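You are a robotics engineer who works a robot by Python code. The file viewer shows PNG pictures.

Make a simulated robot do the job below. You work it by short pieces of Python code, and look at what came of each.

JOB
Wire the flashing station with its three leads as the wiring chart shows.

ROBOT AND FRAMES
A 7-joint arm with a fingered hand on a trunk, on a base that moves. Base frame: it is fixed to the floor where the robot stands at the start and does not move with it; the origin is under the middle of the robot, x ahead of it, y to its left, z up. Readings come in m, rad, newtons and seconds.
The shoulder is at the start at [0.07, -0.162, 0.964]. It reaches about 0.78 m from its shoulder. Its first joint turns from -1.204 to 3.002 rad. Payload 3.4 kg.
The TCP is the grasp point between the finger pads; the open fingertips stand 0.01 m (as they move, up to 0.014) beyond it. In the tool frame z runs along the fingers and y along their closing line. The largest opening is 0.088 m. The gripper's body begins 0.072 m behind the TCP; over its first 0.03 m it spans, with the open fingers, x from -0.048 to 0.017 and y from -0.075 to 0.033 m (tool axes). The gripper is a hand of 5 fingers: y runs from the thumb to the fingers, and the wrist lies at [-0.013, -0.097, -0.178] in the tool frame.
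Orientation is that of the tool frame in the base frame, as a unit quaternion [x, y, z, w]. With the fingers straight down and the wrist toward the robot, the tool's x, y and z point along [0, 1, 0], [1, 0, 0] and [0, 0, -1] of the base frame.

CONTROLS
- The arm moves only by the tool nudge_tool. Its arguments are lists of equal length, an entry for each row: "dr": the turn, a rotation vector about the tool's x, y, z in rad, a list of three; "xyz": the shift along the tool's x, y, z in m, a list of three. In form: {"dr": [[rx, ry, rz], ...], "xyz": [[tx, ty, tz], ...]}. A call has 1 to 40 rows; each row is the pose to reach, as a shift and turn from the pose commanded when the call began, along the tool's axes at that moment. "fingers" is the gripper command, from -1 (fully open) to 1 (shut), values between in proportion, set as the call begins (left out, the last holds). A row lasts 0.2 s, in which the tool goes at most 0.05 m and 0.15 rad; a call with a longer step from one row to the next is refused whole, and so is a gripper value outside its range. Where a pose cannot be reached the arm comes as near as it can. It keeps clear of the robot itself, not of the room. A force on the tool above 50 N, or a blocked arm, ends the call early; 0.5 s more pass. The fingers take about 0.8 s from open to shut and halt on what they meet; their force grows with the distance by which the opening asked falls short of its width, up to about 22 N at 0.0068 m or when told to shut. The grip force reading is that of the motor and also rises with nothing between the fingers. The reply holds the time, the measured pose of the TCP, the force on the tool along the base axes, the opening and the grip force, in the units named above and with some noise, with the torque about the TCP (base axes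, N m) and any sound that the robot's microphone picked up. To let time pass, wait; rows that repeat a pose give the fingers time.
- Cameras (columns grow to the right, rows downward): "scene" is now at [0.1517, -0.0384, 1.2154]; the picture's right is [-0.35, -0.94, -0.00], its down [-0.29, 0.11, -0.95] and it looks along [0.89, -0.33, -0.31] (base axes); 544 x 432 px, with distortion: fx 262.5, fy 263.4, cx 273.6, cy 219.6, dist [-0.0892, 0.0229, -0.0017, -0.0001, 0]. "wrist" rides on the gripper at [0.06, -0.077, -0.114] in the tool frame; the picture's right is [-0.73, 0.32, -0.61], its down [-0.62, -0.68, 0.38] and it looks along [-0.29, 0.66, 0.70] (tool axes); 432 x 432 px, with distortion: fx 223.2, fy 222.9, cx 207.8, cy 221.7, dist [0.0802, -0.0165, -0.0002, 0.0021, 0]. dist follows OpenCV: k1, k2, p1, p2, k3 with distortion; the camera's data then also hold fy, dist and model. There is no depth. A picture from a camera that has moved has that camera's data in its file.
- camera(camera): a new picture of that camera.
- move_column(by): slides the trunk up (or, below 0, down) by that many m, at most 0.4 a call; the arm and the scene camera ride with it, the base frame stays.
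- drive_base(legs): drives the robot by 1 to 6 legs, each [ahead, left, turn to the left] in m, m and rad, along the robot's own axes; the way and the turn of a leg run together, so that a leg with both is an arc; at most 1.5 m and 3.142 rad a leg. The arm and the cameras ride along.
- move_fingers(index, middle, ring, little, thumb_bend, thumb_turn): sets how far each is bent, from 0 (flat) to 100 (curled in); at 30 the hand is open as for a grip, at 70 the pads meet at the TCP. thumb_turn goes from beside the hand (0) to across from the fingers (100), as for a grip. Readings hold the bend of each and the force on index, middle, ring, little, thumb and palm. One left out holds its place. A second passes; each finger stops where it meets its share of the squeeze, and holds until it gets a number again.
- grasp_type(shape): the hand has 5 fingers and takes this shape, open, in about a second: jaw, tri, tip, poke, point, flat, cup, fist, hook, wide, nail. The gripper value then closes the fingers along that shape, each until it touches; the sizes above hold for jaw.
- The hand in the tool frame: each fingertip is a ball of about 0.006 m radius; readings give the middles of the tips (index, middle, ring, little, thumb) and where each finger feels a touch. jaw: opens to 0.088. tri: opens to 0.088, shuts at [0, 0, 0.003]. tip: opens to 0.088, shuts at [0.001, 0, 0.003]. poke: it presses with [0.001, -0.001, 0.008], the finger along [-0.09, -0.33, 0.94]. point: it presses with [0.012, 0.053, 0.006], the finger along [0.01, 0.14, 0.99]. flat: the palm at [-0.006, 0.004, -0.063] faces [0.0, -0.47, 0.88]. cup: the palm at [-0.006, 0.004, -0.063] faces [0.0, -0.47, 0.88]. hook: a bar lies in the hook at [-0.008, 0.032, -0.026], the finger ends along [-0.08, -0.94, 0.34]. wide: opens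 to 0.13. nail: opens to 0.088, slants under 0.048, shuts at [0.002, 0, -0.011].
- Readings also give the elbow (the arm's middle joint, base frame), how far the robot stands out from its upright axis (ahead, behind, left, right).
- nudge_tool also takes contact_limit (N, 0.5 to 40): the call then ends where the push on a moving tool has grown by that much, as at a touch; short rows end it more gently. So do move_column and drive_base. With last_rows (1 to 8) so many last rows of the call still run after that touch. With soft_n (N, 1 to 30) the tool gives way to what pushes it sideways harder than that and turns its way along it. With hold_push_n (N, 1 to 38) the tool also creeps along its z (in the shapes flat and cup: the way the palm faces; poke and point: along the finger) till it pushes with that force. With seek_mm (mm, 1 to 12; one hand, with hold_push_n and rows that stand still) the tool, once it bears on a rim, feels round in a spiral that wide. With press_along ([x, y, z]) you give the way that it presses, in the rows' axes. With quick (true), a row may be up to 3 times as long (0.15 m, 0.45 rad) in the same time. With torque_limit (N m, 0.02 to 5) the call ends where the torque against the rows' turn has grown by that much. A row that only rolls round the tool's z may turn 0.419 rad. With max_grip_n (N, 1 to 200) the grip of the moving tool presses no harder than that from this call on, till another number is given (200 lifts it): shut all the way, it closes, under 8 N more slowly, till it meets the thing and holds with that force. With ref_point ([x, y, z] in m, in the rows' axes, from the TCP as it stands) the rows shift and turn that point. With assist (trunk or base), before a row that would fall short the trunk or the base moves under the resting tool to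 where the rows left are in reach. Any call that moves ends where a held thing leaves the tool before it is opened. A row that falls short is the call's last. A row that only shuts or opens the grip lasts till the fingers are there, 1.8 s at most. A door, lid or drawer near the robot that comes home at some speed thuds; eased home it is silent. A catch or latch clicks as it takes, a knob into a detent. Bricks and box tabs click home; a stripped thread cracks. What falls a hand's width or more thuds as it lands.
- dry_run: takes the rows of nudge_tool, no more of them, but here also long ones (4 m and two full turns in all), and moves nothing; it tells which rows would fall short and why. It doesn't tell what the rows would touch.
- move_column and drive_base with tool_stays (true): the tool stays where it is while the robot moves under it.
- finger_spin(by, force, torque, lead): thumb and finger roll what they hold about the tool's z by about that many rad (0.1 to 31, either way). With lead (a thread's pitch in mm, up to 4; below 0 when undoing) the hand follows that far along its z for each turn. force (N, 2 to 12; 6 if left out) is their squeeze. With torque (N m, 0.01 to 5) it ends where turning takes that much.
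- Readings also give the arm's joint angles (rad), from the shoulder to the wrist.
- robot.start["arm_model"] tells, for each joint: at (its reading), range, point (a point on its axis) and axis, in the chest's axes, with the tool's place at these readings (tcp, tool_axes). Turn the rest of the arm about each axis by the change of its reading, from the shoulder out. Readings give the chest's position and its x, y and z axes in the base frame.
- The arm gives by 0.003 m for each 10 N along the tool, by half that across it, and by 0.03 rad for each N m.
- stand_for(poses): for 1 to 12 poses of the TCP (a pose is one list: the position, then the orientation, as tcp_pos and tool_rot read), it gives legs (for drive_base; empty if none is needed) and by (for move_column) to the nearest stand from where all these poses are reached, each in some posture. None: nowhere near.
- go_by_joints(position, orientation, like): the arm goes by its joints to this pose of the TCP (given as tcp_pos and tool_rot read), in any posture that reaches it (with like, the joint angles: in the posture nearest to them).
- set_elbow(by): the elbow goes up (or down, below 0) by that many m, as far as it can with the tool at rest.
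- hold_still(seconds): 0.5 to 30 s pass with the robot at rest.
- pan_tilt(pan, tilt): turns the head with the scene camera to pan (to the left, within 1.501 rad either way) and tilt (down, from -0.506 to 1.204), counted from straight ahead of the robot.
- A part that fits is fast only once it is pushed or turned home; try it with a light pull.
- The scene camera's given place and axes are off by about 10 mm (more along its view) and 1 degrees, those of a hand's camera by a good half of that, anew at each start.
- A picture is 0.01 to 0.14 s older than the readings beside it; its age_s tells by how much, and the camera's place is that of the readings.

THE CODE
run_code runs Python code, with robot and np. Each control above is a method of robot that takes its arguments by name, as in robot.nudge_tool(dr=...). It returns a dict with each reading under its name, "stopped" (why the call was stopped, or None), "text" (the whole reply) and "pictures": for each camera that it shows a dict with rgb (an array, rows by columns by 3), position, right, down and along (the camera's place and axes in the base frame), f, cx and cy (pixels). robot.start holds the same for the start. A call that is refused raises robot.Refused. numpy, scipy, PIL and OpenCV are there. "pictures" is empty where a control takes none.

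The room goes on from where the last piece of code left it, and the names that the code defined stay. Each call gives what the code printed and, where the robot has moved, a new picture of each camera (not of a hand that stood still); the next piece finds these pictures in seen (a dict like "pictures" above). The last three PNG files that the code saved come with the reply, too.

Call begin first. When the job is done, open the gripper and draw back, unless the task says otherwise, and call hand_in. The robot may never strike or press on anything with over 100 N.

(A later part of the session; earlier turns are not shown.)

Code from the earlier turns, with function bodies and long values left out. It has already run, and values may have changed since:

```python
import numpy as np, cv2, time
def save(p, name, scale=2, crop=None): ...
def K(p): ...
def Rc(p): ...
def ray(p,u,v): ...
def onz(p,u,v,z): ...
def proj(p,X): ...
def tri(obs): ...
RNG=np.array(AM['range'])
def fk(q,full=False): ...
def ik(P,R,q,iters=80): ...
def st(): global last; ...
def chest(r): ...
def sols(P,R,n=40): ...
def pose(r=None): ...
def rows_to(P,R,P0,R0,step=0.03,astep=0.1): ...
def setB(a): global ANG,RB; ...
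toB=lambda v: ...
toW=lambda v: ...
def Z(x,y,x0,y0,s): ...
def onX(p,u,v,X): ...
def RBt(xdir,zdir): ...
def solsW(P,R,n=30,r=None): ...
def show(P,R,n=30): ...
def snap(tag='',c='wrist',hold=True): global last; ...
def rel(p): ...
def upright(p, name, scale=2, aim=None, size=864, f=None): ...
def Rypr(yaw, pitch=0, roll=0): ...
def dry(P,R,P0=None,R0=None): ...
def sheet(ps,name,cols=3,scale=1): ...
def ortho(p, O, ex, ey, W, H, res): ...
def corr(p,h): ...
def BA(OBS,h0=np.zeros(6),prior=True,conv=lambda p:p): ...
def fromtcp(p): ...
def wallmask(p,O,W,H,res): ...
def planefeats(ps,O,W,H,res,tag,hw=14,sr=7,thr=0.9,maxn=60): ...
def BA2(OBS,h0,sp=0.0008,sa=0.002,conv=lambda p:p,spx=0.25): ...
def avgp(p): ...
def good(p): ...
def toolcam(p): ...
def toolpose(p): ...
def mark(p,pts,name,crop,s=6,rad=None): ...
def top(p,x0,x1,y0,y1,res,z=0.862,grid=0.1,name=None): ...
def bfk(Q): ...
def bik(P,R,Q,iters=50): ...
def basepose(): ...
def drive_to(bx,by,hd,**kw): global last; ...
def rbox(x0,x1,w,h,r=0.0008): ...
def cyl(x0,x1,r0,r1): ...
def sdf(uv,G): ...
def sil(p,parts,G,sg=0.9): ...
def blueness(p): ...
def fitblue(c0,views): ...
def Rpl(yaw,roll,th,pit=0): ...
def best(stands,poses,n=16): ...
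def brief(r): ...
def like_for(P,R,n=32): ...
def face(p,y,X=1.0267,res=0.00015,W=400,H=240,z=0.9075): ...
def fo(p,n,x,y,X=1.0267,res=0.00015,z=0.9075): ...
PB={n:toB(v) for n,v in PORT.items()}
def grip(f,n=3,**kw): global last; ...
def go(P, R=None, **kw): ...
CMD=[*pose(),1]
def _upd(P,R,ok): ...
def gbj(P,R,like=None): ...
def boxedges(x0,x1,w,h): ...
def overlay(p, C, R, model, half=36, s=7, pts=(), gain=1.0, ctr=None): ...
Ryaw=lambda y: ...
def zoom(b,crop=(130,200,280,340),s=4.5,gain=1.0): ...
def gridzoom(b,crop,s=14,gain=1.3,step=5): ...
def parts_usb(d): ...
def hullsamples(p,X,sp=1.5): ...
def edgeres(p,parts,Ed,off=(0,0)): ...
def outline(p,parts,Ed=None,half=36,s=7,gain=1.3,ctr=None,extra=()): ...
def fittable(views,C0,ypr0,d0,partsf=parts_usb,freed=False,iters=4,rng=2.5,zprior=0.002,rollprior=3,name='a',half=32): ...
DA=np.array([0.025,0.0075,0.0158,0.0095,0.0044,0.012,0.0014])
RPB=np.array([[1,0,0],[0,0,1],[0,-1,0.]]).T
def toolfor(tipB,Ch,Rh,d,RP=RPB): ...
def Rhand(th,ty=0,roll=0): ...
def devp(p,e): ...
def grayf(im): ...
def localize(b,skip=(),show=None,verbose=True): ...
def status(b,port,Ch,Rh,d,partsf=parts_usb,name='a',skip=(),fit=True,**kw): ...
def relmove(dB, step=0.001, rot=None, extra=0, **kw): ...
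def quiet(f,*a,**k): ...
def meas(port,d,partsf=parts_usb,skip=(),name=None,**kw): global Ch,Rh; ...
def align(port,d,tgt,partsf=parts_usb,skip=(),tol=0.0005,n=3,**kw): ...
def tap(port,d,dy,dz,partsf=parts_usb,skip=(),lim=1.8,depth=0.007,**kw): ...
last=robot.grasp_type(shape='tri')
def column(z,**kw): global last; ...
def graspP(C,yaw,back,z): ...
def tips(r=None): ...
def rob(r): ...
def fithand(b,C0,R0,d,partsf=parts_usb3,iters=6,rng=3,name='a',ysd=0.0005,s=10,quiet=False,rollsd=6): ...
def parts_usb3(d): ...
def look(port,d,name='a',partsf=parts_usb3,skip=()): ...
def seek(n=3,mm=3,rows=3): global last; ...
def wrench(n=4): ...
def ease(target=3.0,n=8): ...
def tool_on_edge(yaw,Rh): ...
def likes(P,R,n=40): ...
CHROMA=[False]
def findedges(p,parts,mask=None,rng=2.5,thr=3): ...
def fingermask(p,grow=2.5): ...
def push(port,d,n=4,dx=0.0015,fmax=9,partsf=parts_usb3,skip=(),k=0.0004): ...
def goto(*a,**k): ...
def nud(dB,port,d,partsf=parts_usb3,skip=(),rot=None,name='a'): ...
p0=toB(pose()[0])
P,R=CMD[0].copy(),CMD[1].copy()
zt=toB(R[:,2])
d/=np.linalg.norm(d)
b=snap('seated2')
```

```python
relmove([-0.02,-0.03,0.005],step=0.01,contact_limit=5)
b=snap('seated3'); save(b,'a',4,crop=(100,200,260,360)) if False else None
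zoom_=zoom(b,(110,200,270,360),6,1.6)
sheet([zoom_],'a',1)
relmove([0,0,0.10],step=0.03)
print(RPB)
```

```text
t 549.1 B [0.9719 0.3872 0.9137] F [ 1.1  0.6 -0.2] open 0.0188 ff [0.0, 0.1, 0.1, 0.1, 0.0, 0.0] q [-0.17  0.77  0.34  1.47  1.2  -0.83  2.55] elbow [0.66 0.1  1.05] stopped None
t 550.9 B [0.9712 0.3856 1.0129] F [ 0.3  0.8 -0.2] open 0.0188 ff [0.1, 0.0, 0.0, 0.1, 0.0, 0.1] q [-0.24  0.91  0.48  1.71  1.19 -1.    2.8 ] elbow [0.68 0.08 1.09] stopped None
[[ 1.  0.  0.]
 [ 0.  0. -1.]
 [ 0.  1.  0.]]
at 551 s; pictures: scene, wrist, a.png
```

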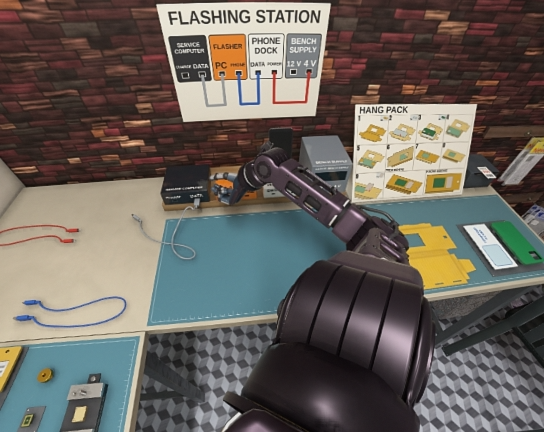

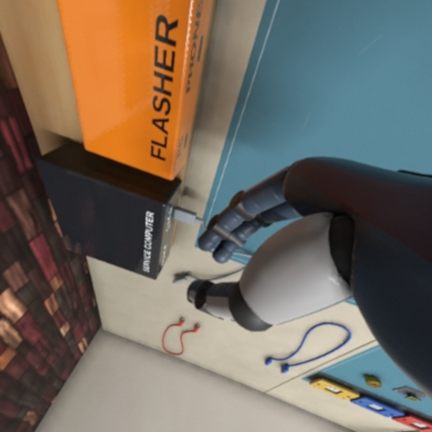

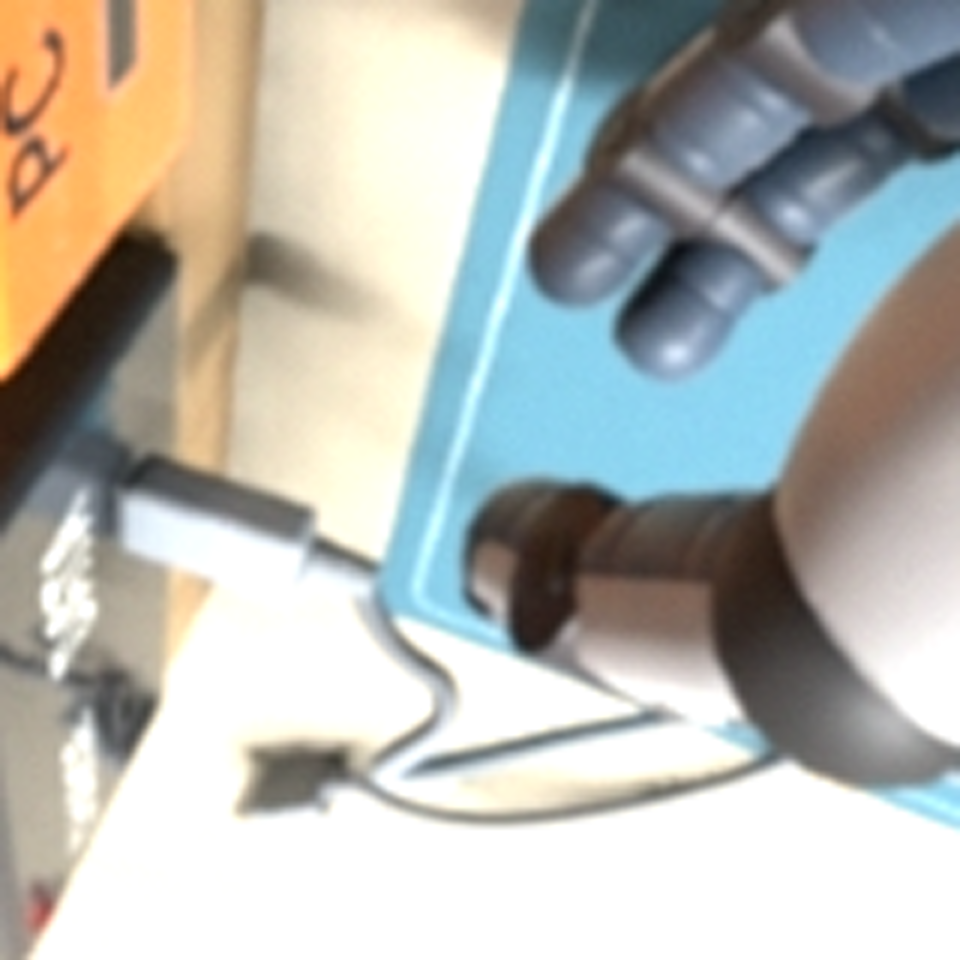

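```python
print(basepose())
CF=np.array([1.0095,0.6548,0.868]); yF=49
Pg=graspP(CF,yF,0.0152,0.8715); Rg=Rpl(yF,0,28)
Ch=np.array([0.012,0.001,0.0135]); Rh=Rhand(28,0,0)
Pi,Ri=toolfor(PB['pc']+[-0.02,0,0],Ch,Rh,DA)
poses=[(Pg,Rg),(Pg+[0,0,0.08],Rg),(np.array([0.9,0.42,0.96]),Rpl(0,0,28)),(np.array([0.92,0.37,0.96]),Rpl(0,45,28)),(np.array([0.92,0.37,0.96]),Ri),(Pi,Ri)]
stands=[(bx,0.27,h,cz) for bx in (0.31,0.36) for h in (55,70,85) for cz in (1.2,1.27)]
M,Q=best(stands,poses,24)
for s,m in zip(stands,M): print(s,np.round(m,2))
```

```text
(np.float64(0.311366752861824), np.float64(0.2719361050178585), np.float64(55.23466769736317))
(0.31, 0.27, 55, 1.2) [-1.    0.23 -1.    0.54  0.58  0.75]
(0.31, 0.27, 55, 1.27) [-1.   -1.   -1.    0.39  0.73  0.98]
(0.31, 0.27, 70, 1.2) [0.35 0.44 0.19 0.48 0.56 0.78]
(0.31, 0.27, 70, 1.27) [-1.    0.47  0.22  0.57  0.73  0.75]
(0.31, 0.27, 85, 1.2) [0.35 0.66 0.53 0.31 0.5  0.4 ]
(0.31, 0.27, 85, 1.27) [0.35 0.68 0.52 0.52 0.41 0.47]
(0.36, 0.27, 55, 1.2) [ 0.27  0.19 -1.    0.33  0.38  0.74]
(0.36, 0.27, 55, 1.27) [-1.    0.26 -1.    0.34  0.54  0.94]
(0.36, 0.27, 70, 1.2) [0.23 0.24 0.03 0.27 0.39 0.72]
(0.36, 0.27, 70, 1.27) [ 0.44  0.22 -1.    0.36  0.55  0.71]
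(0.36, 0.27, 85, 1.2) [0.22 0.23 0.38 0.26 0.44 0.38]
(0.36, 0.27, 85, 1.27) [0.37 0.19 0.41 0.38 0.39 0.46]
at 551 s; pictures: none, as the robot has not moved
```

```python
relmove([-0.03,0,0.02],step=0.03)
drive_to(0.311,0.272,82); CMD[:]=[*pose(),1]
L=likes(Pg+[0,0,0.08],Rg); L2=likes(Pg,Rg)
print(dry(toW(Pg+[-0.02,-0.02,0.10]),Rg))
```

```text
t 551.8 B [0.9423 0.3863 1.0333] F [ 0.1 -0.3 -0.3] open 0.0188 ff [0.1, 0.1, 0.0, 0.1, 0.0, 0.1] q [-0.33  0.88  0.56  1.88  1.14 -1.06  2.92] elbow [0.67 0.06 1.09] stopped None
t 553.7 B [0.8208 0.6598 1.0322] F [-0.7  0.3 -0.5] open 0.0188 ff [0.0, 0.0, 0.1, 0.0, 0.0, 0.1] q [-0.33  0.88  0.56  1.88  1.14 -1.06  2.91] elbow [0.72 0.25 1.09] stopped None
base [ 0.311  0.271 82.221] [0.466, 0.261, 0.261, 0.545] [0.4152, -0.0217, 1.2688]
0.57 [ 1.02  0.23  1.37  1.05 -1.29 -0.85  1.23] elbow [0.61 0.56 1.12]
0.47 [ 0.93  0.26  1.21  1.05  1.99  0.95 -1.87] elbow [0.62 0.54 1.1 ]
0.31 [ 1.41  1.15 -2.03  1.05 -2.21  1.1  -0.52] elbow [0.77 0.43 1.23]
0.16 [ 0.95  1.17 -1.25  1.05  0.65 -1.26  2.46] elbow [0.77 0.41 1.19]
0.38 [ 0.83  0.34  1.22  0.73 -1.25 -0.79  1.57] elbow [0.64 0.52 1.09]
0.38 [ 1.13  0.97 -1.94  0.73 -2.16  0.91 -0.51] elbow [0.74 0.46 1.17]
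0.38 [ 0.79  0.36  1.11  0.73  1.99  0.84 -1.54] elbow [0.64 0.51 1.08]
0.35 [ 0.79  0.97 -1.12  0.73  0.55 -1.07  2.45] elbow [0.74 0.44 1.14]
every row is in reach
fingertips at the last pose, as now bent (base frame): [[1.147, -0.245, 0.972], [1.134, -0.247, 0.967], [1.097, -0.229, 1.004], [1.087, -0.229, 1.004], [1.137, -0.215, 0.971]]
at 554 s; pictures: scene, wrist
```

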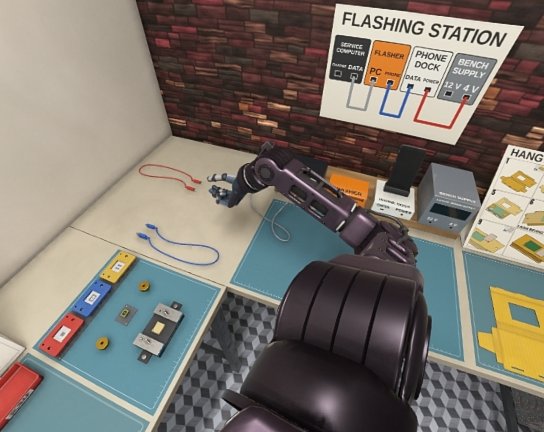

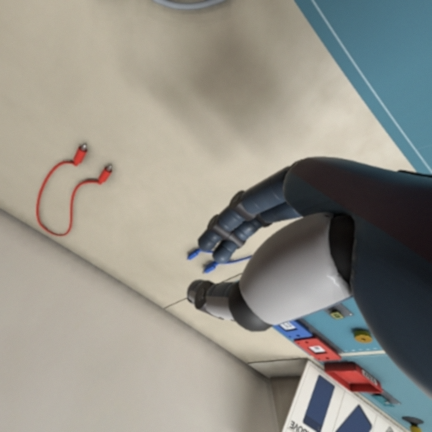

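```python
go(np.array([0.90,0.62,1.02]),Rg,step=0.03,astep=0.12)
go(Pg+[-0.015,-0.015,0.07],Rg,step=0.025)
grip(0.5)
v1=snap('F1'); 
go(Pg+[-0.03,-0.03,0.035],Rg,step=0.02,contact_limit=3)
v2=snap('F2')
CHROMA[0]=False
C,ypr,_=fittable([v1,v2],CF,(yF,0,0),DA,rng=5,rollprior=15)
```

```text
t 557.3 B [0.8996 0.6195 1.0204] F [ 0.6  0.3 -0.3] open 0.0188 ff [0.0, 0.0, 0.0, 0.0, 0.0, 0.0] q [-0.87  2.01  0.25  1.72  1.03 -1.3   3.01] elbow [0.77 0.4  1.33] stopped None
would fall short: row 3 (row 3: joint 1, 7 at its end (1 is at the shoulder); short by 0.03 m and 0.0 rad; another posture of the arm reaches the last pose; with assist the robot looks for a place from which the rows are in reach)
fingertips at the last pose, as now bent (base frame): [[1.154, -0.246, 0.942], [1.142, -0.247, 0.936], [1.104, -0.229, 0.974], [1.094, -0.228, 0.974], [1.145, -0.215, 0.94]]
Traceback (most recent call last):
  File "code120", line 2, in <module>
    go(Pg+[-0.015,-0.015,0.07],Rg,step=0.025)
    ~~^^^^^^^^^^^^^^^^^^^^^^^^^^^^^^^^^^^^^^^
  File "code40", line 9, in go
    if not t.startswith('every'): print(t); raise RuntimeError('not in reach')
                                            ^^^^^^^^^^^^^^^^^^^^^^^^^^^^^^^^^^
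RuntimeError: not in reach
at 557 s; pictures: scene, wrist
```

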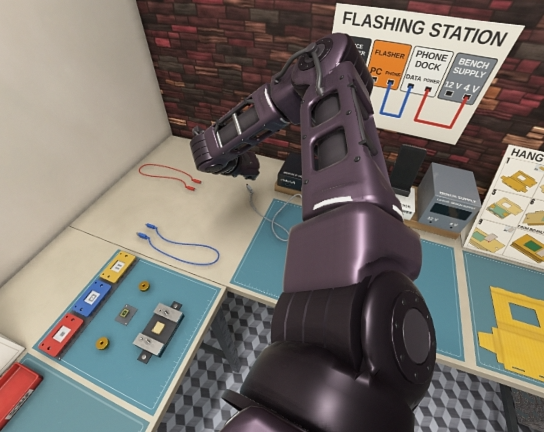

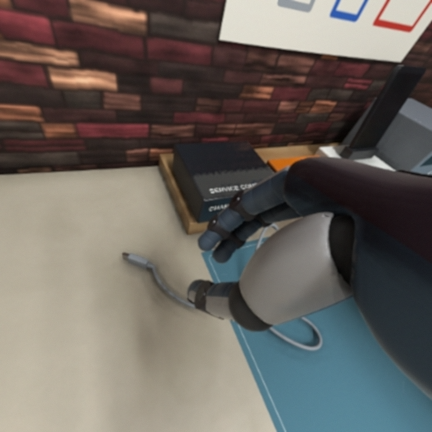

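```python
print(RNG.T)
Pa=np.array([0.93,0.61,1.0])
L=likes(Pa,Rg)
r=gbj(toW(Pa),Rg,[1.2,1.0,-1.8,1.4,-2.1,1.1,-0.5])
print(dry(toW(Pg),Rg))
```

```text
[[-1.1519 -0.4014 -2.5656  0.0349 -2.8623 -1.4137 -3.002 ]
 [ 2.9671  2.5656  2.5656  2.5133  2.8623  1.4137  3.002 ]]
0.34 [ 1.31 -0.06  1.67  1.62 -1.32 -0.68  0.74] elbow [0.53 0.61 1.19]
0.34 [ 1.15 -0.06  1.48  1.62  1.92  0.86 -2.32] elbow [0.53 0.6  1.14]
0.25 [-0.9   2.17 -0.01  1.62 -2.    1.01 -0.05] elbow [0.76 0.44 1.35]
t 562.0 B [0.9301 0.6097 1.0014] F [0.7 0.7 0.2] open 0.0188 ff [0.0, 0.0, 0.1, 0.1, 0.0, 0.0] q [ 1.5   1.37 -1.95  1.6  -2.37  1.44 -0.36] elbow [0.79 0.36 1.26] stopped None
every row is in reach
fingertips at the last pose, as now bent (base frame): [[1.175, -0.245, 0.87], [1.163, -0.246, 0.864], [1.125, -0.228, 0.901], [1.115, -0.228, 0.902], [1.166, -0.214, 0.868]]
at 562 s; pictures: scene, wrist
```

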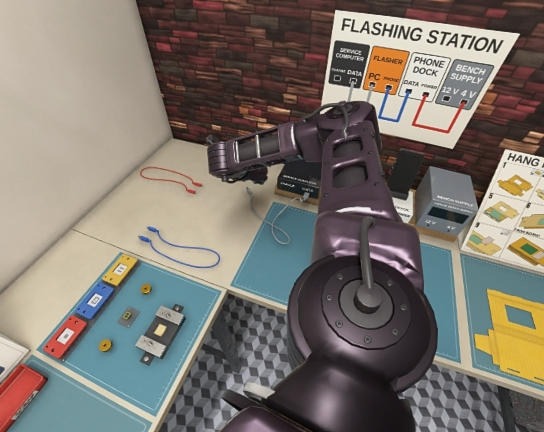

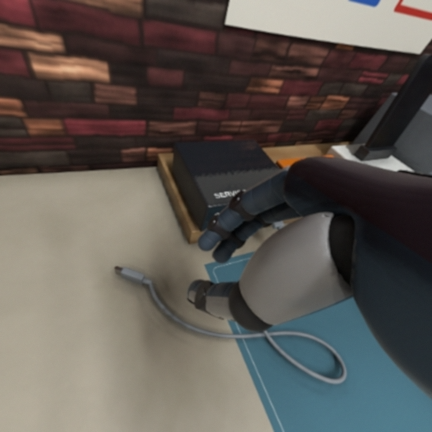

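```python
go(Pg+[-0.015,-0.015,0.07],Rg,step=0.025)
grip(0.5)
v1=snap('F1'); 
go(Pg+[-0.01,-0.02,0.035],Rg,step=0.02,contact_limit=3)
v2=snap('F2')
CHROMA[0]=False
C,ypr,_=fittable([v1,v2],CF,(yF,0,0),DA,rng=5,rollprior=15)
```

```text
t 563.3 B [0.9833 0.6282 0.9399] F [ 0.4  1.1 -0.1] open 0.0188 ff [0.0, 0.0, 0.0, 0.0, 0.1, 0.0] q [ 1.32  1.19 -1.97  1.16 -2.29  1.12 -0.42] elbow [0.78 0.41 1.24] stopped None
t 564.0 B [0.9832 0.628  0.9403] F [0.4 0.2 0.1] open 0.0214 ff [0.0, 0.0, 0.1, 0.0, 0.1, 0.0] q [ 1.32  1.19 -1.97  1.16 -2.29  1.12 -0.42] elbow [0.78 0.41 1.24] stopped None
t 566.4 B [0.9888 0.6233 0.9061] F [ 0.2 -0.1  0.2] open 0.0214 ff [0.1, 0.0, 0.0, 0.0, 0.1, 0.0] q [ 1.22  1.13 -1.97  1.03 -2.27  1.02 -0.39] elbow [0.76 0.42 1.22] stopped None
C [1.0106 0.6543 0.8688] ypr [52.0391 -2.807  -3.2448] dims [25.0002  7.4986 15.7995  9.5004  4.4013 12.0005  1.3997] off [-0.5  0.   0.4 -0. ]
at 567 s; pictures: scene, wrist, a.png
```

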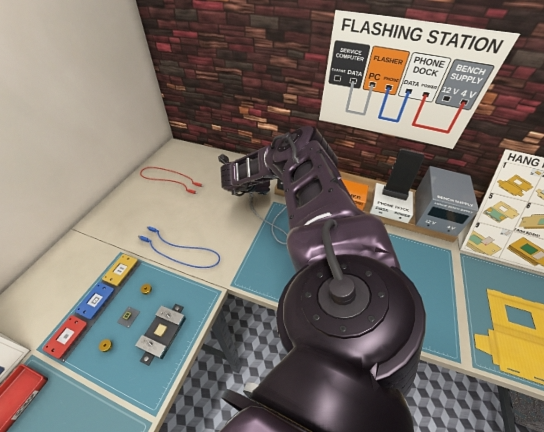

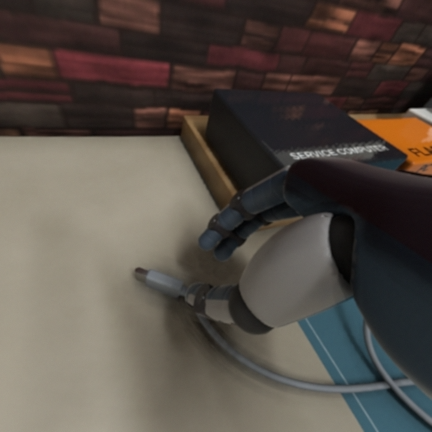

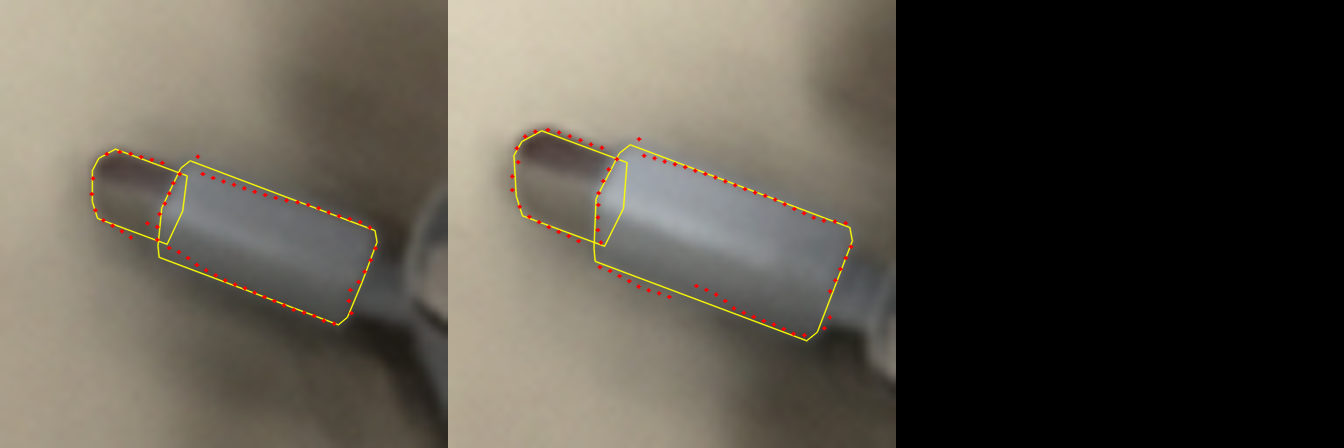

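```python
CF,yF=C.copy(),ypr[0]
Pg=graspP(CF,yF,0.0150,0.8715); Rg=Rpl(yF,0,28)
go(Pg+[0,0,0.022],Rg,step=0.01,contact_limit=3,extra=1)
v3=snap('F3')
C,ypr,_=fittable([v1,v2,v3],CF,(yF,0,0),DA,rng=2.5,rollprior=15)
print(toB(pose()[0])-Pg)
print(np.round([toB(t) for t in tips()],4) if True else '')
```

```text
t 568.3 B [1.0023 0.6426 0.8935] F [0.4 0.1 0.9] open 0.0214 ff [0.1, 0.0, 0.0, 0.0, 0.0, 0.1] q [ 1.17  1.03 -1.96  0.83 -2.21  0.9  -0.5 ] elbow [0.75 0.45 1.2 ] stopped None
C [1.0103 0.6545 0.869 ] ypr [52.2383 -2.2158 -2.9533] dims [24.9999  7.4985 15.7995  9.5008  4.4015 12.0006  1.3994] off [-0.4 -0.1  0.5 -0.2 -0.3  0.4]
[ 0.0007 -0.0001  0.0219]
   tips [[0.0071, 0.0159, 0.0037], [-0.0067, 0.0174, 0.0029], [-0.0006, -0.0181, 0.0025]] gf 0.0
Traceback (most recent call last):
  File "code123", line 7, in <module>
    print(np.round([toB(t) for t in tips()],4) if True else '')
                                    ~~~~^^
TypeError: 'NoneType' object is not iterable
at 569 s; pictures: scene, wrist, a.png
```

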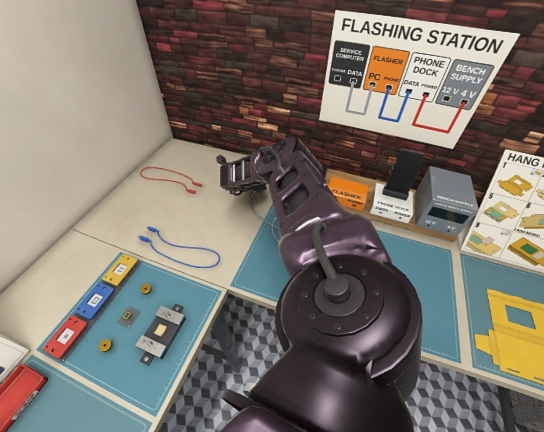

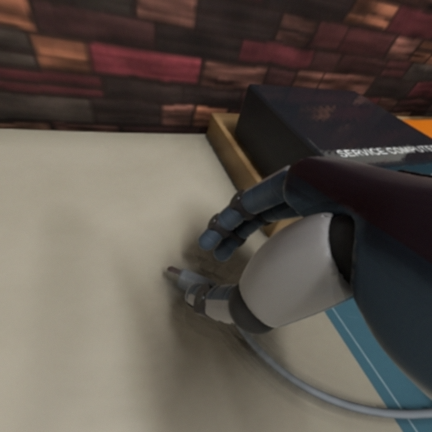

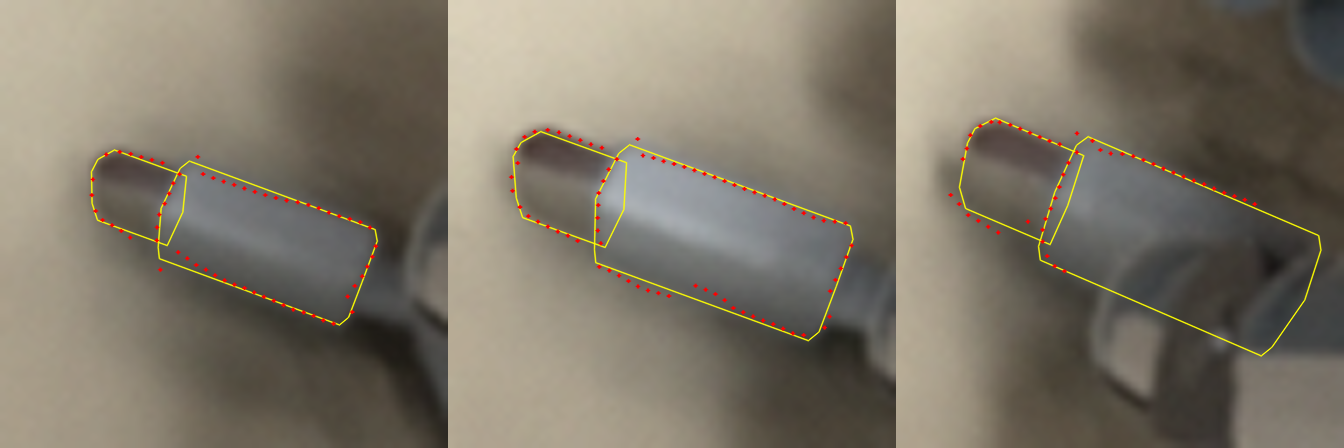

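```python
CF=C.copy(); Pg=graspP(CF,yF,0.0150,0.8715)
go(Pg+[-0.0005,0,0.006],Rg,step=0.004,contact_limit=2)
go(Pg+[-0.0005,0,-0.001],Rg,step=0.001,contact_limit=1.5,extra=1)
st(); brief(last)
print(toB(pose()[0])-Pg)
```

```text
t 570.4 B [1.0019 0.6428 0.8775] F [-0.2 -0.5  0.5] open 0.0214 ff [0.0, 0.0, 0.0, 0.0, 0.0, 0.0] q [ 1.11  0.98 -1.95  0.74 -2.18  0.86 -0.5 ] elbow [0.74 0.45 1.19] stopped None
t 572.1 B [1.0018 0.6438 0.8739] F [0.1 0.4 1.4] open 0.0219 ff [0.1, 1.3, 0.1, 0.0, 0.0, 0.1] q [ 1.1   0.97 -1.95  0.72 -2.18  0.85 -0.51] elbow [0.74 0.46 1.18] stopped stopped in row 6: the force on the tool changed by as much as was asked; the commanded pose now lies on the row's line, as far along as the tool got
   >> touch: [-, [-0.0112, 0.0155, 0.0102], -, -, -]
   >> stopped in row 6: the force on the tool changed by as much as was asked; the commanded pose now lies on the row's line, as far along as the tool got
t 572.6 B [1.0018 0.6438 0.8739] F [0.8 0.5 1.1] open 0.0219 ff [0.0, 1.0, 0.0, 0.0, 0.0, 0.1] q [ 1.1   0.97 -1.95  0.72 -2.18  0.85 -0.51] elbow [0.74 0.46 1.18] stopped None
   >> touch: [-, [-0.0107, 0.0144, 0.0104], -, -, -]
[0.0007 0.0012 0.0024]
at 573 s; pictures: scene, wrist
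```

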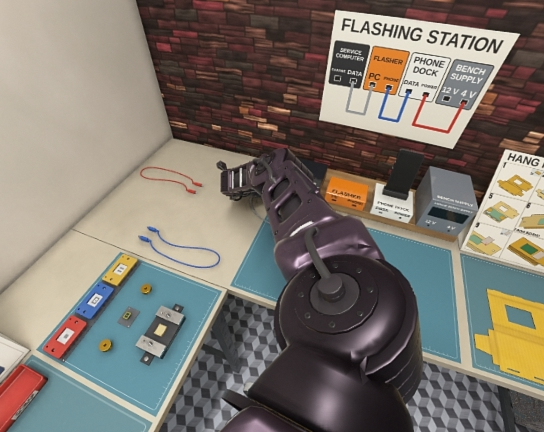

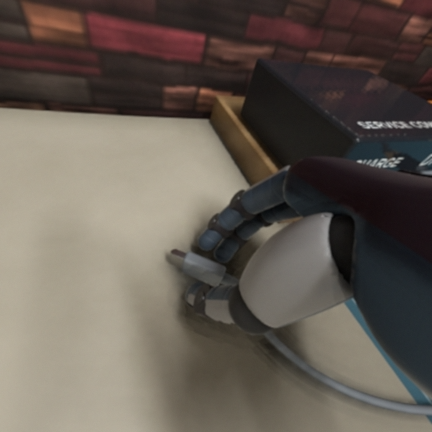

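```python
relmove([0,0,0.002],step=0.002,quiet=True)
Rg2=Rpl(yF,-7,27)
y_=np.radians(yF); left=np.array([-np.sin(y_),np.cos(y_),0])
Pg2=graspP(CF,yF,0.0152,0.8725)+left*0.0005+np.array([-0.0005,-0.0005,0])
go(Pg2+[0,0,0.003],Rg2,step=0.002,astep=0.04,extra=1)
grip(0.6,3); tips()
go(Pg2+[0,0,-0.002],Rg2,step=0.0008,contact_limit=1.5,extra=1)
st(); brief(last); print(toB(pose()[0])-Pg2)
b=snap('F4'); sheet([zoom(b,(150,210,260,320),8,1.3)],'a',1)
```

```text
t 574.5 B [0.9996 0.643  0.8751] F [ 0.9  0.2 -0.4] open 0.0217 ff [0.0, 0.0, 0.0, 0.0, 0.1, 0.0] q [ 1.1   0.92 -1.99  0.68 -2.22  0.94 -0.51] elbow [0.73 0.47 1.18] stopped None
t 575.5 B [0.9993 0.6432 0.8751] F [0.1 0.2 0. ] open 0.0186 ff [0.0, 0.1, 0.0, 0.1, 0.0, 0.1] q [ 1.1   0.92 -1.99  0.68 -2.22  0.94 -0.5 ] elbow [0.73 0.47 1.18] stopped None
   tips [[0.0068, 0.0143, 0.0027], [-0.007, 0.0146, 0.0032], [0.0005, -0.0155, 0.0015]] gf 0.1
t 577.4 B [1.     0.6411 0.8728] F [-0.2 -0.7  1.8] open 0.0167 ff [0.1, 0.0, 0.1, 0.0, 1.8, 0.1] q [ 1.09  0.9  -1.98  0.65 -2.22  0.92 -0.5 ] elbow [0.73 0.47 1.17] stopped stopped in row 7: the force on the tool changed by as much as was asked; the commanded pose now lies on the row's line, as far along as the tool got
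   >> touch: [-, -, -, -, [-0.0045, -0.0158, 0.0104]]
   >> stopped in row 7: the force on the tool changed by as much as was asked; the commanded pose now lies on the row's line, as far along as the tool got
t 577.9 B [1.0003 0.641  0.8728] F [ 0.3 -0.4  1.8] open 0.0175 ff [0.0, 0.1, 0.1, 0.0, 1.7, 0.0] q [ 1.09  0.9  -1.98  0.65 -2.22  0.92 -0.5 ] elbow [0.73 0.47 1.17] stopped None
   >> touch: [-, -, -, -, [-0.0045, -0.0168, 0.0097]]
[ 0.0002 -0.0013  0.0003]
at 578 s; pictures: scene, wrist, a.png
```

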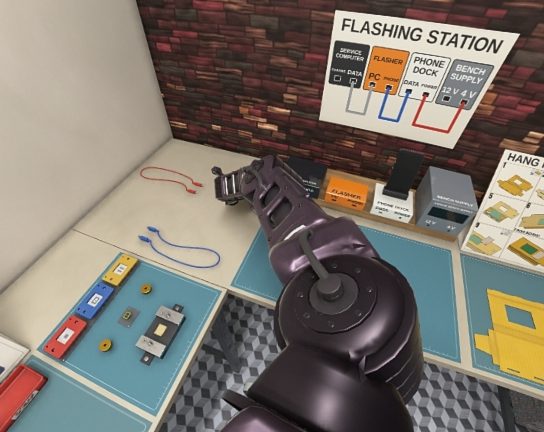

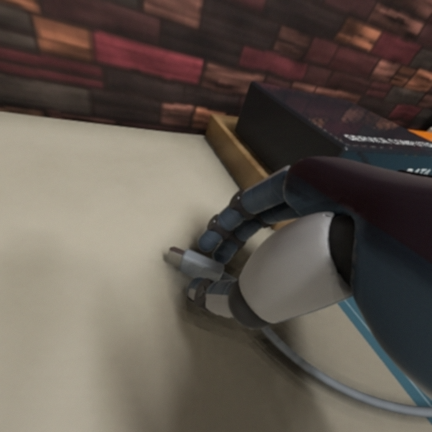

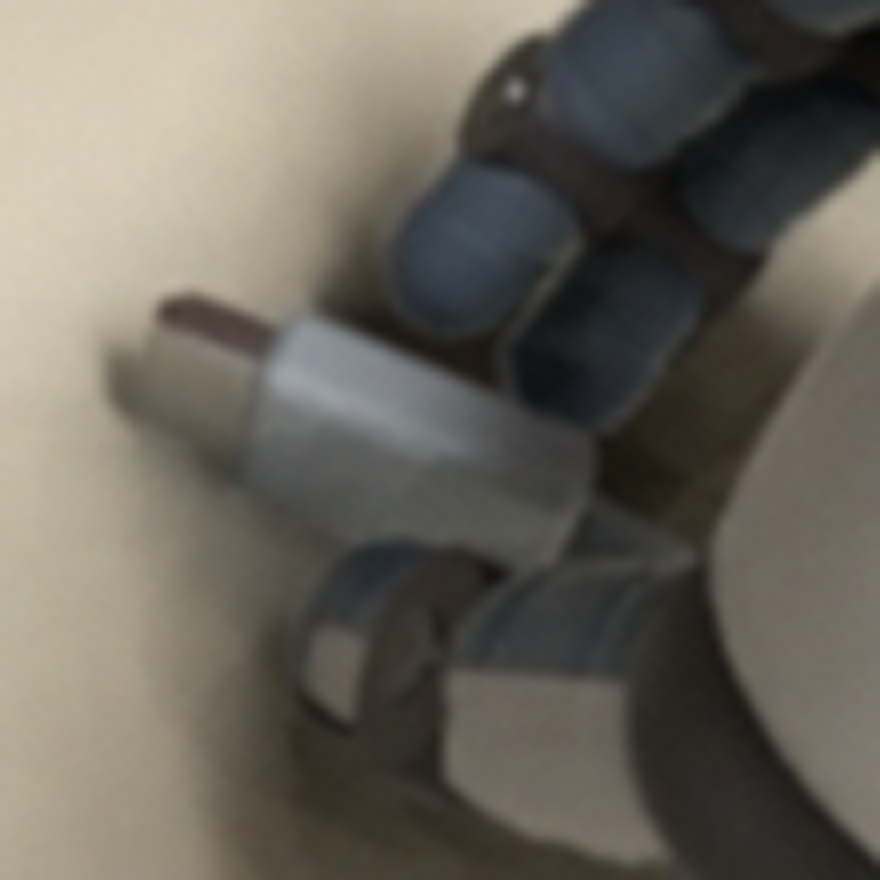

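```python
relmove([0,0.0008,0.0003],step=0.001,quiet=True)
grip(0.72,3); tips()
relmove([0,0,-0.001],step=0.0005,extra=1); 
grip(1.0,5,max_grip_n=8); tips()
grip(1.0,3,max_grip_n=12); tips()
b=snap('F5'); sheet([zoom(b,(150,210,260,320),8,1.3)],'b',1)
relmove([0,0,0.015],step=0.003,extra=1); tips()
b=snap('F6')
Ch,Rh=fithand(b,np.array([0.011,0.001,0.0125]),Rhand(27,0,0),DA,parts_usb)
```

```text
t 580.6 B [1.0004 0.6433 0.8724] F [ 0.1 -0.2  0.1] open 0.0145 ff [0.0, 0.1, 0.0, 0.0, 0.0, 0.1] q [ 1.09  0.9  -1.98  0.66 -2.22  0.93 -0.5 ] elbow [0.73 0.47 1.17] stopped None
   tips [[0.0071, 0.0123, 0.0027], [-0.0067, 0.0097, 0.0026], [0.0, -0.0096, 0.0005]] gf 5.7
t 581.9 B [1.0009 0.6434 0.8718] F [ 0.3 -0.4  2. ] open 0.0091 ff [0.1, 1.4, 0.1, 0.0, 0.2, 0.0] q [ 1.08  0.89 -1.98  0.64 -2.22  0.92 -0.51] elbow [0.73 0.47 1.17] stopped None
   >> touch: [-, [-0.009, 0.0063, 0.0069], -, -, -]
t 583.4 B [1.0008 0.6433 0.8717] F [ 0.4 -0.3  1.4] open 0.008 ff [2.4, 4.7, 0.0, 0.0, 5.5, 0.0] q [ 1.08  0.89 -1.98  0.64 -2.22  0.92 -0.51] elbow [0.73 0.47 1.17] stopped None
   >> touch: [[0.0074, 0.0044, 0.0035], [-0.0084, 0.0056, 0.0056], -, -, [0.0002, -0.0041, 0.0012]]
   tips [[0.0067, 0.009, 0.0024], [-0.0074, 0.0082, 0.003], [0.0001, -0.0087, 0.002]] gf 8.1
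t 584.1 B [1.001  0.6435 0.872 ] F [ 0.2 -0.2  1.4] open 0.0064 ff [5.2, 7.1, 0.1, 0.0, 9.9, 0.0] q [ 1.08  0.89 -1.98  0.64 -2.22  0.92 -0.51] elbow [0.73 0.47 1.17] stopped None
   >> touch: [[0.0072, 0.0049, 0.002], [-0.0093, 0.0049, 0.0052], -, -, [-0.0011, -0.0036, 0.0021]]
   tips [[0.0067, 0.009, 0.0024], [-0.0081, 0.0084, 0.0034], [0.0001, -0.0087, 0.002]] gf 12.0
t 586.2 B [1.0006 0.6432 0.887 ] F [-0.5  0.5  0.9] open 0.0061 ff [5.1, 5.4, 0.0, 0.1, 10.4, 0.1] q [ 1.14  0.95 -1.99  0.74 -2.25  0.97 -0.49] elbow [0.74 0.47 1.18] stopped None
   >> touch: [[0.0075, 0.0049, 0.0027], [-0.0084, 0.0039, 0.002], -, -, [0.0005, -0.0041, 0.0025]]
   tips [[0.0067, 0.009, 0.0024], [-0.008, 0.0079, 0.0032], [0.0001, -0.0087, 0.002]] gf 11.4
C [0.0118 0.0001 0.0101] tip [0.0204 0.0003 0.014 ] theta 24.3 toward +y 1.1 roll 4.5 pinch in plug [-0.014   0.      0.0021] sd [0.3 0.4 0.7 1.2 1.3 1. ] rms 0.35
at 587 s; pictures: scene, wrist, b.png, a.png
```

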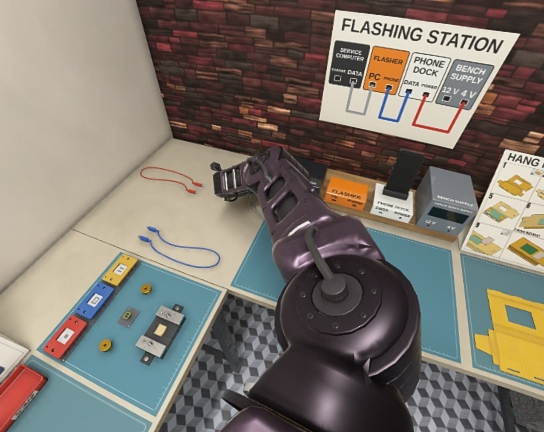

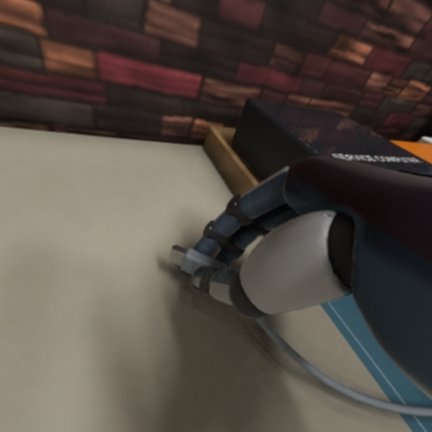

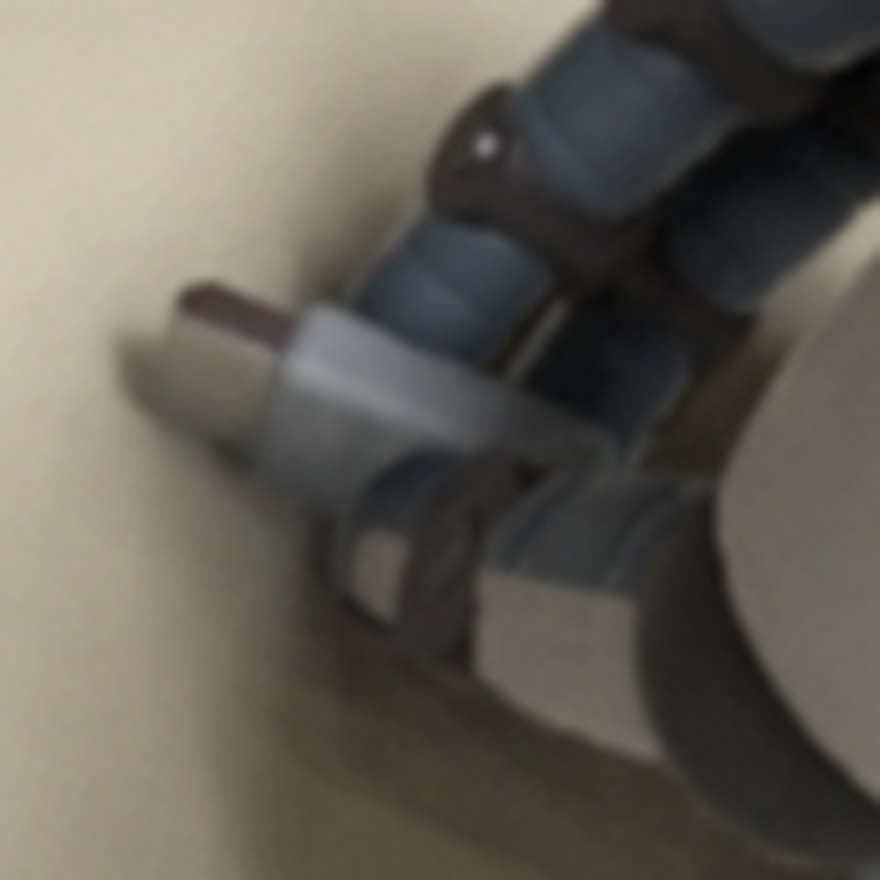

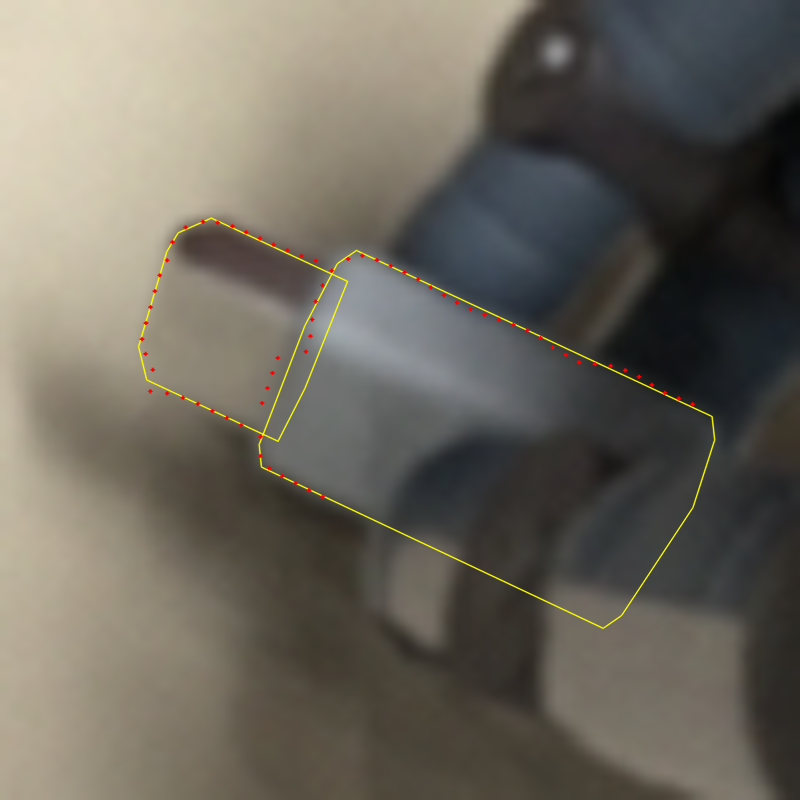

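```python
def chk():
    st(); print('   ff',last['finger forces'],'open',last['opening'],'F',np.round(toB(last['mean force']),1))
go(np.array([0.975,0.615,0.92]),Rpl(45,0,27),step=0.01,astep=0.06); 
go(np.array([0.93,0.55,0.94]),Rpl(25,10,27),step=0.012,astep=0.06); chk()
s=snap('sc','scene'); 
top(good(s),0.68,1.08,0.25,0.75,0.0006,name='a');
```

```text
t 588.3 B [0.9748 0.6135 0.9214] F [0.1 0.5 0.5] open 0.0057 ff [5.1, 5.4, 0.0, 0.1, 10.6, 0.1] q [ 1.27  1.17 -1.96  1.16 -2.27  1.16 -0.34] elbow [0.77 0.42 1.23] stopped None
   >> touch: [[0.0079, 0.0059, 0.0024], [-0.0083, 0.0041, 0.0035], -, -, [-0.0001, -0.0037, 0.0016]]
t 590.3 B [0.9301 0.55   0.941 ] F [-0.5  0.2  0.3] open 0.0057 ff [5.0, 5.4, 0.1, 0.1, 10.5, 0.0] q [ 1.3   1.4  -1.88  1.52 -2.17  1.36 -0.01] elbow [0.79 0.35 1.26] stopped None
   >> touch: [[0.0076, 0.0052, 0.003], [-0.0074, 0.004, 0.0031], -, -, [0.0002, -0.0036, 0.0013]]
   ff [5.0, 5.3, 0.1, 0.0, 10.4, 0.0] open 0.0057 F [-0.1  0.4  0.1]
at 591 s; pictures: scene, wrist, a.png
```

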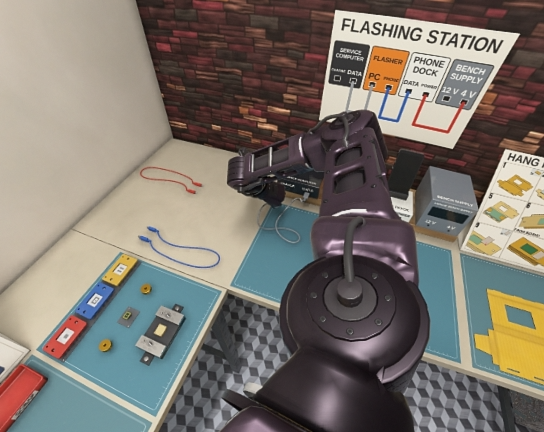

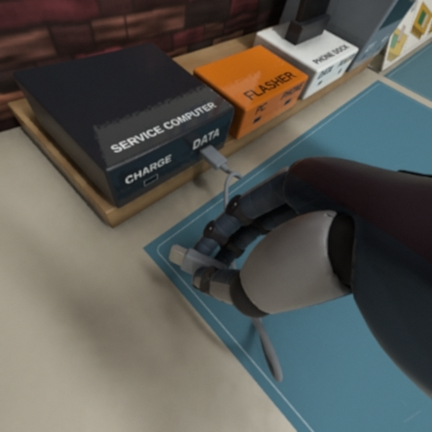

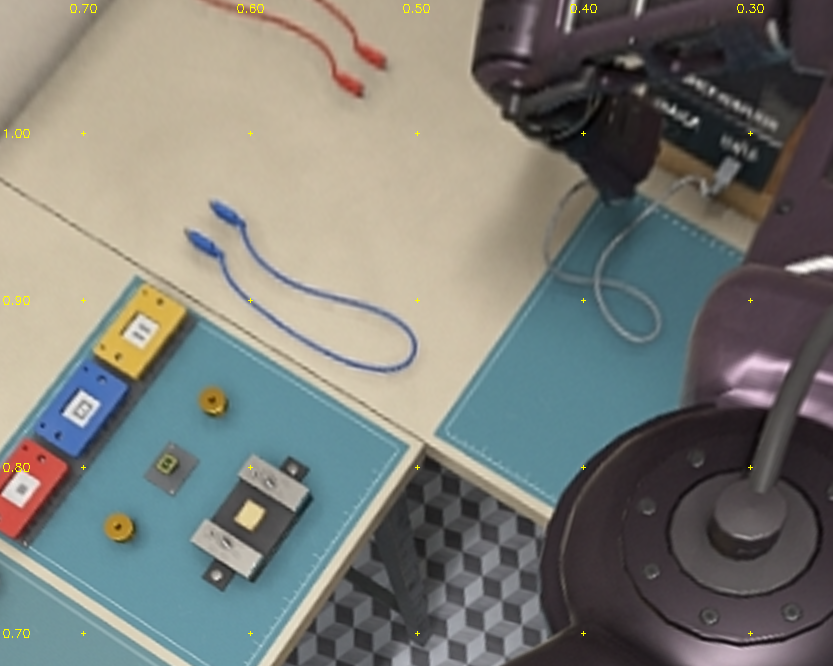

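```python
Pi,Ri=toolfor(PB['pc']+[-0.02,0,0],Ch,Rh,DA); print(Pi)
go(np.array([0.92,0.48,0.95]),Rpl(10,35,26),step=0.012,astep=0.06)
go(np.array([0.91,0.41,0.95]),Rpl(0,65,25),step=0.012,astep=0.06); chk()
print(dry(toW(np.array([0.92,0.36,0.94])),Ri))
print(dry(toW(Pi),Ri))
```

```text
[0.9825 0.3614 0.9068]
t 594.2 B [0.9203 0.4811 0.9494] F [ 1.3 -0.4  0. ] open 0.0057 ff [5.0, 5.4, 0.0, 0.1, 10.4, 0.1] q [ 1.26  1.76 -1.87  1.78 -2.09  1.    0.24] elbow [0.78 0.25 1.29] stopped None
   >> touch: [[0.0085, 0.0052, 0.0033], [-0.0074, 0.0037, 0.0026], -, -, [-0.0002, -0.0035, 0.0014]]
t 596.8 B [0.909  0.4094 0.9503] F [-1.  0.  0.] open 0.0061 ff [4.9, 6.2, 0.0, 0.0, 11.0, 0.0] q [ 1.42  2.13 -2.19  1.89 -2.32  0.37  0.51] elbow [0.73 0.14 1.28] stopped None
   >> touch: [[0.0061, 0.005, 0.003], [-0.0077, 0.0039, 0.0033], -, -, [-0.0004, -0.0043, 0.0021]]
   ff [4.4, 6.9, 0.0, 0.0, 11.1, 0.0] open 0.0057 F [-0.   0.3 -0.3]
every row is in reach
fingertips at the last pose, as now bent (base frame): [[0.918, -0.385, 0.933], [0.913, -0.372, 0.932], [0.854, -0.379, 0.947], [0.847, -0.371, 0.948], [0.915, -0.376, 0.948]]
every row is in reach
fingertips at the last pose, as now bent (base frame): [[0.964, -0.427, 0.9], [0.959, -0.414, 0.899], [0.9, -0.422, 0.914], [0.893, -0.414, 0.915], [0.961, -0.419, 0.915]]
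at 597 s; pictures: scene, wrist
```

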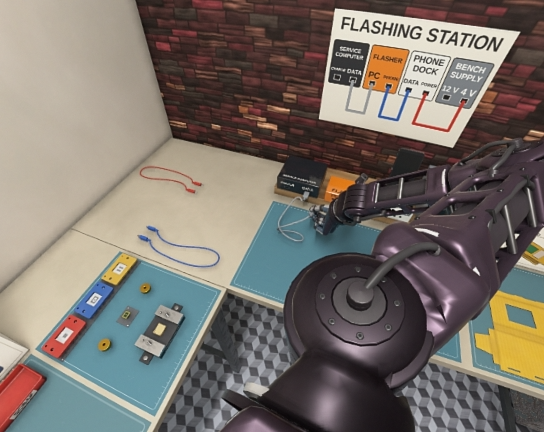

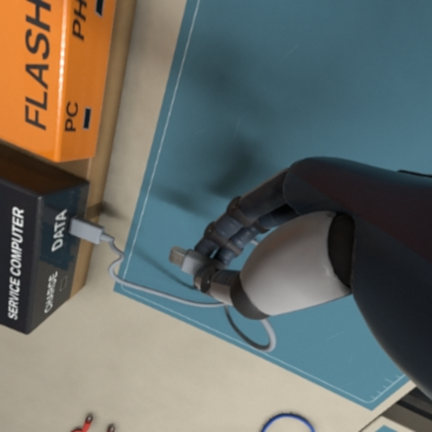

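```python
drive_to(0.311,0.272,58,tool_stays=True); CMD[:]=[*pose(),1]
go(np.array([0.93,0.37,0.935]),Ri,step=0.01,astep=0.06); chk()
b=snap('F7'); Ch,Rh=fithand(b,Ch,Rh,DA,parts_usb3)
Pi,Ri=toolfor(PB['pc']+[-0.02,0,0],Ch,Rh,DA); print(Pi); print(dry(toW(Pi),Ri))
```

```text
t 601.2 B [0.9111 0.4065 0.9498] F [-0.3  0.1  0.5] open 0.005 ff [4.6, 6.1, 0.0, 0.1, 10.5, 0.1] q [ 1.49  1.54 -2.16  1.87 -2.38  0.53  0.65] elbow [0.76 0.11 1.27] stopped None
   >> touch: [[0.0065, 0.0048, 0.0032], [-0.0061, 0.0037, 0.0024], -, -, [-0.0006, -0.0036, 0.0019]]
base [ 0.314  0.271 57.698] [0.448, 0.261, 0.261, 0.532] [0.4136, -0.0241, 1.2833]
t 605.6 B [0.9297 0.3705 0.9344] F [ 0.7  0.7 -0.2] open 0.0057 ff [4.7, 6.5, 0.0, 0.0, 11.0, 0.1] q [ 1.85  1.73 -2.58  1.75 -2.88  0.02  1.04] elbow [0.73 0.06 1.22] stopped None
   >> touch: [[0.0061, 0.005, 0.0027], [-0.0065, 0.0037, 0.0019], -, -, [-0.001, -0.0043, 0.0016]]
   ff [4.8, 6.5, 0.1, 0.0, 11.0, 0.0] open 0.0057 F [ 0.1  0.4 -0.4]
C [0.0122 0.0003 0.0106] tip [0.0207 0.0007 0.0148] theta 26.2 toward +y 1.9 roll 5.6 pinch in plug [-0.0146 -0.      0.002 ] sd [0.3 0.4 0.7 0.9 1.3 1.1] rms 0.23
[0.9818 0.3616 0.9069]
would fall short: row 1, 2 (row 1: joint 3, 5 at its end (1 is at the shoulder); short by 0.031 m and 0.017 rad; another posture of the arm reaches the last pose; with assist the robot looks for a place from which the rows are in reach)
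fingertips at the last pose, as now bent (base frame): [[0.963, -0.427, 0.899], [0.958, -0.414, 0.898], [0.899, -0.419, 0.912], [0.892, -0.411, 0.913], [0.96, -0.419, 0.914]]
at 607 s; pictures: scene, wrist, a.png
```

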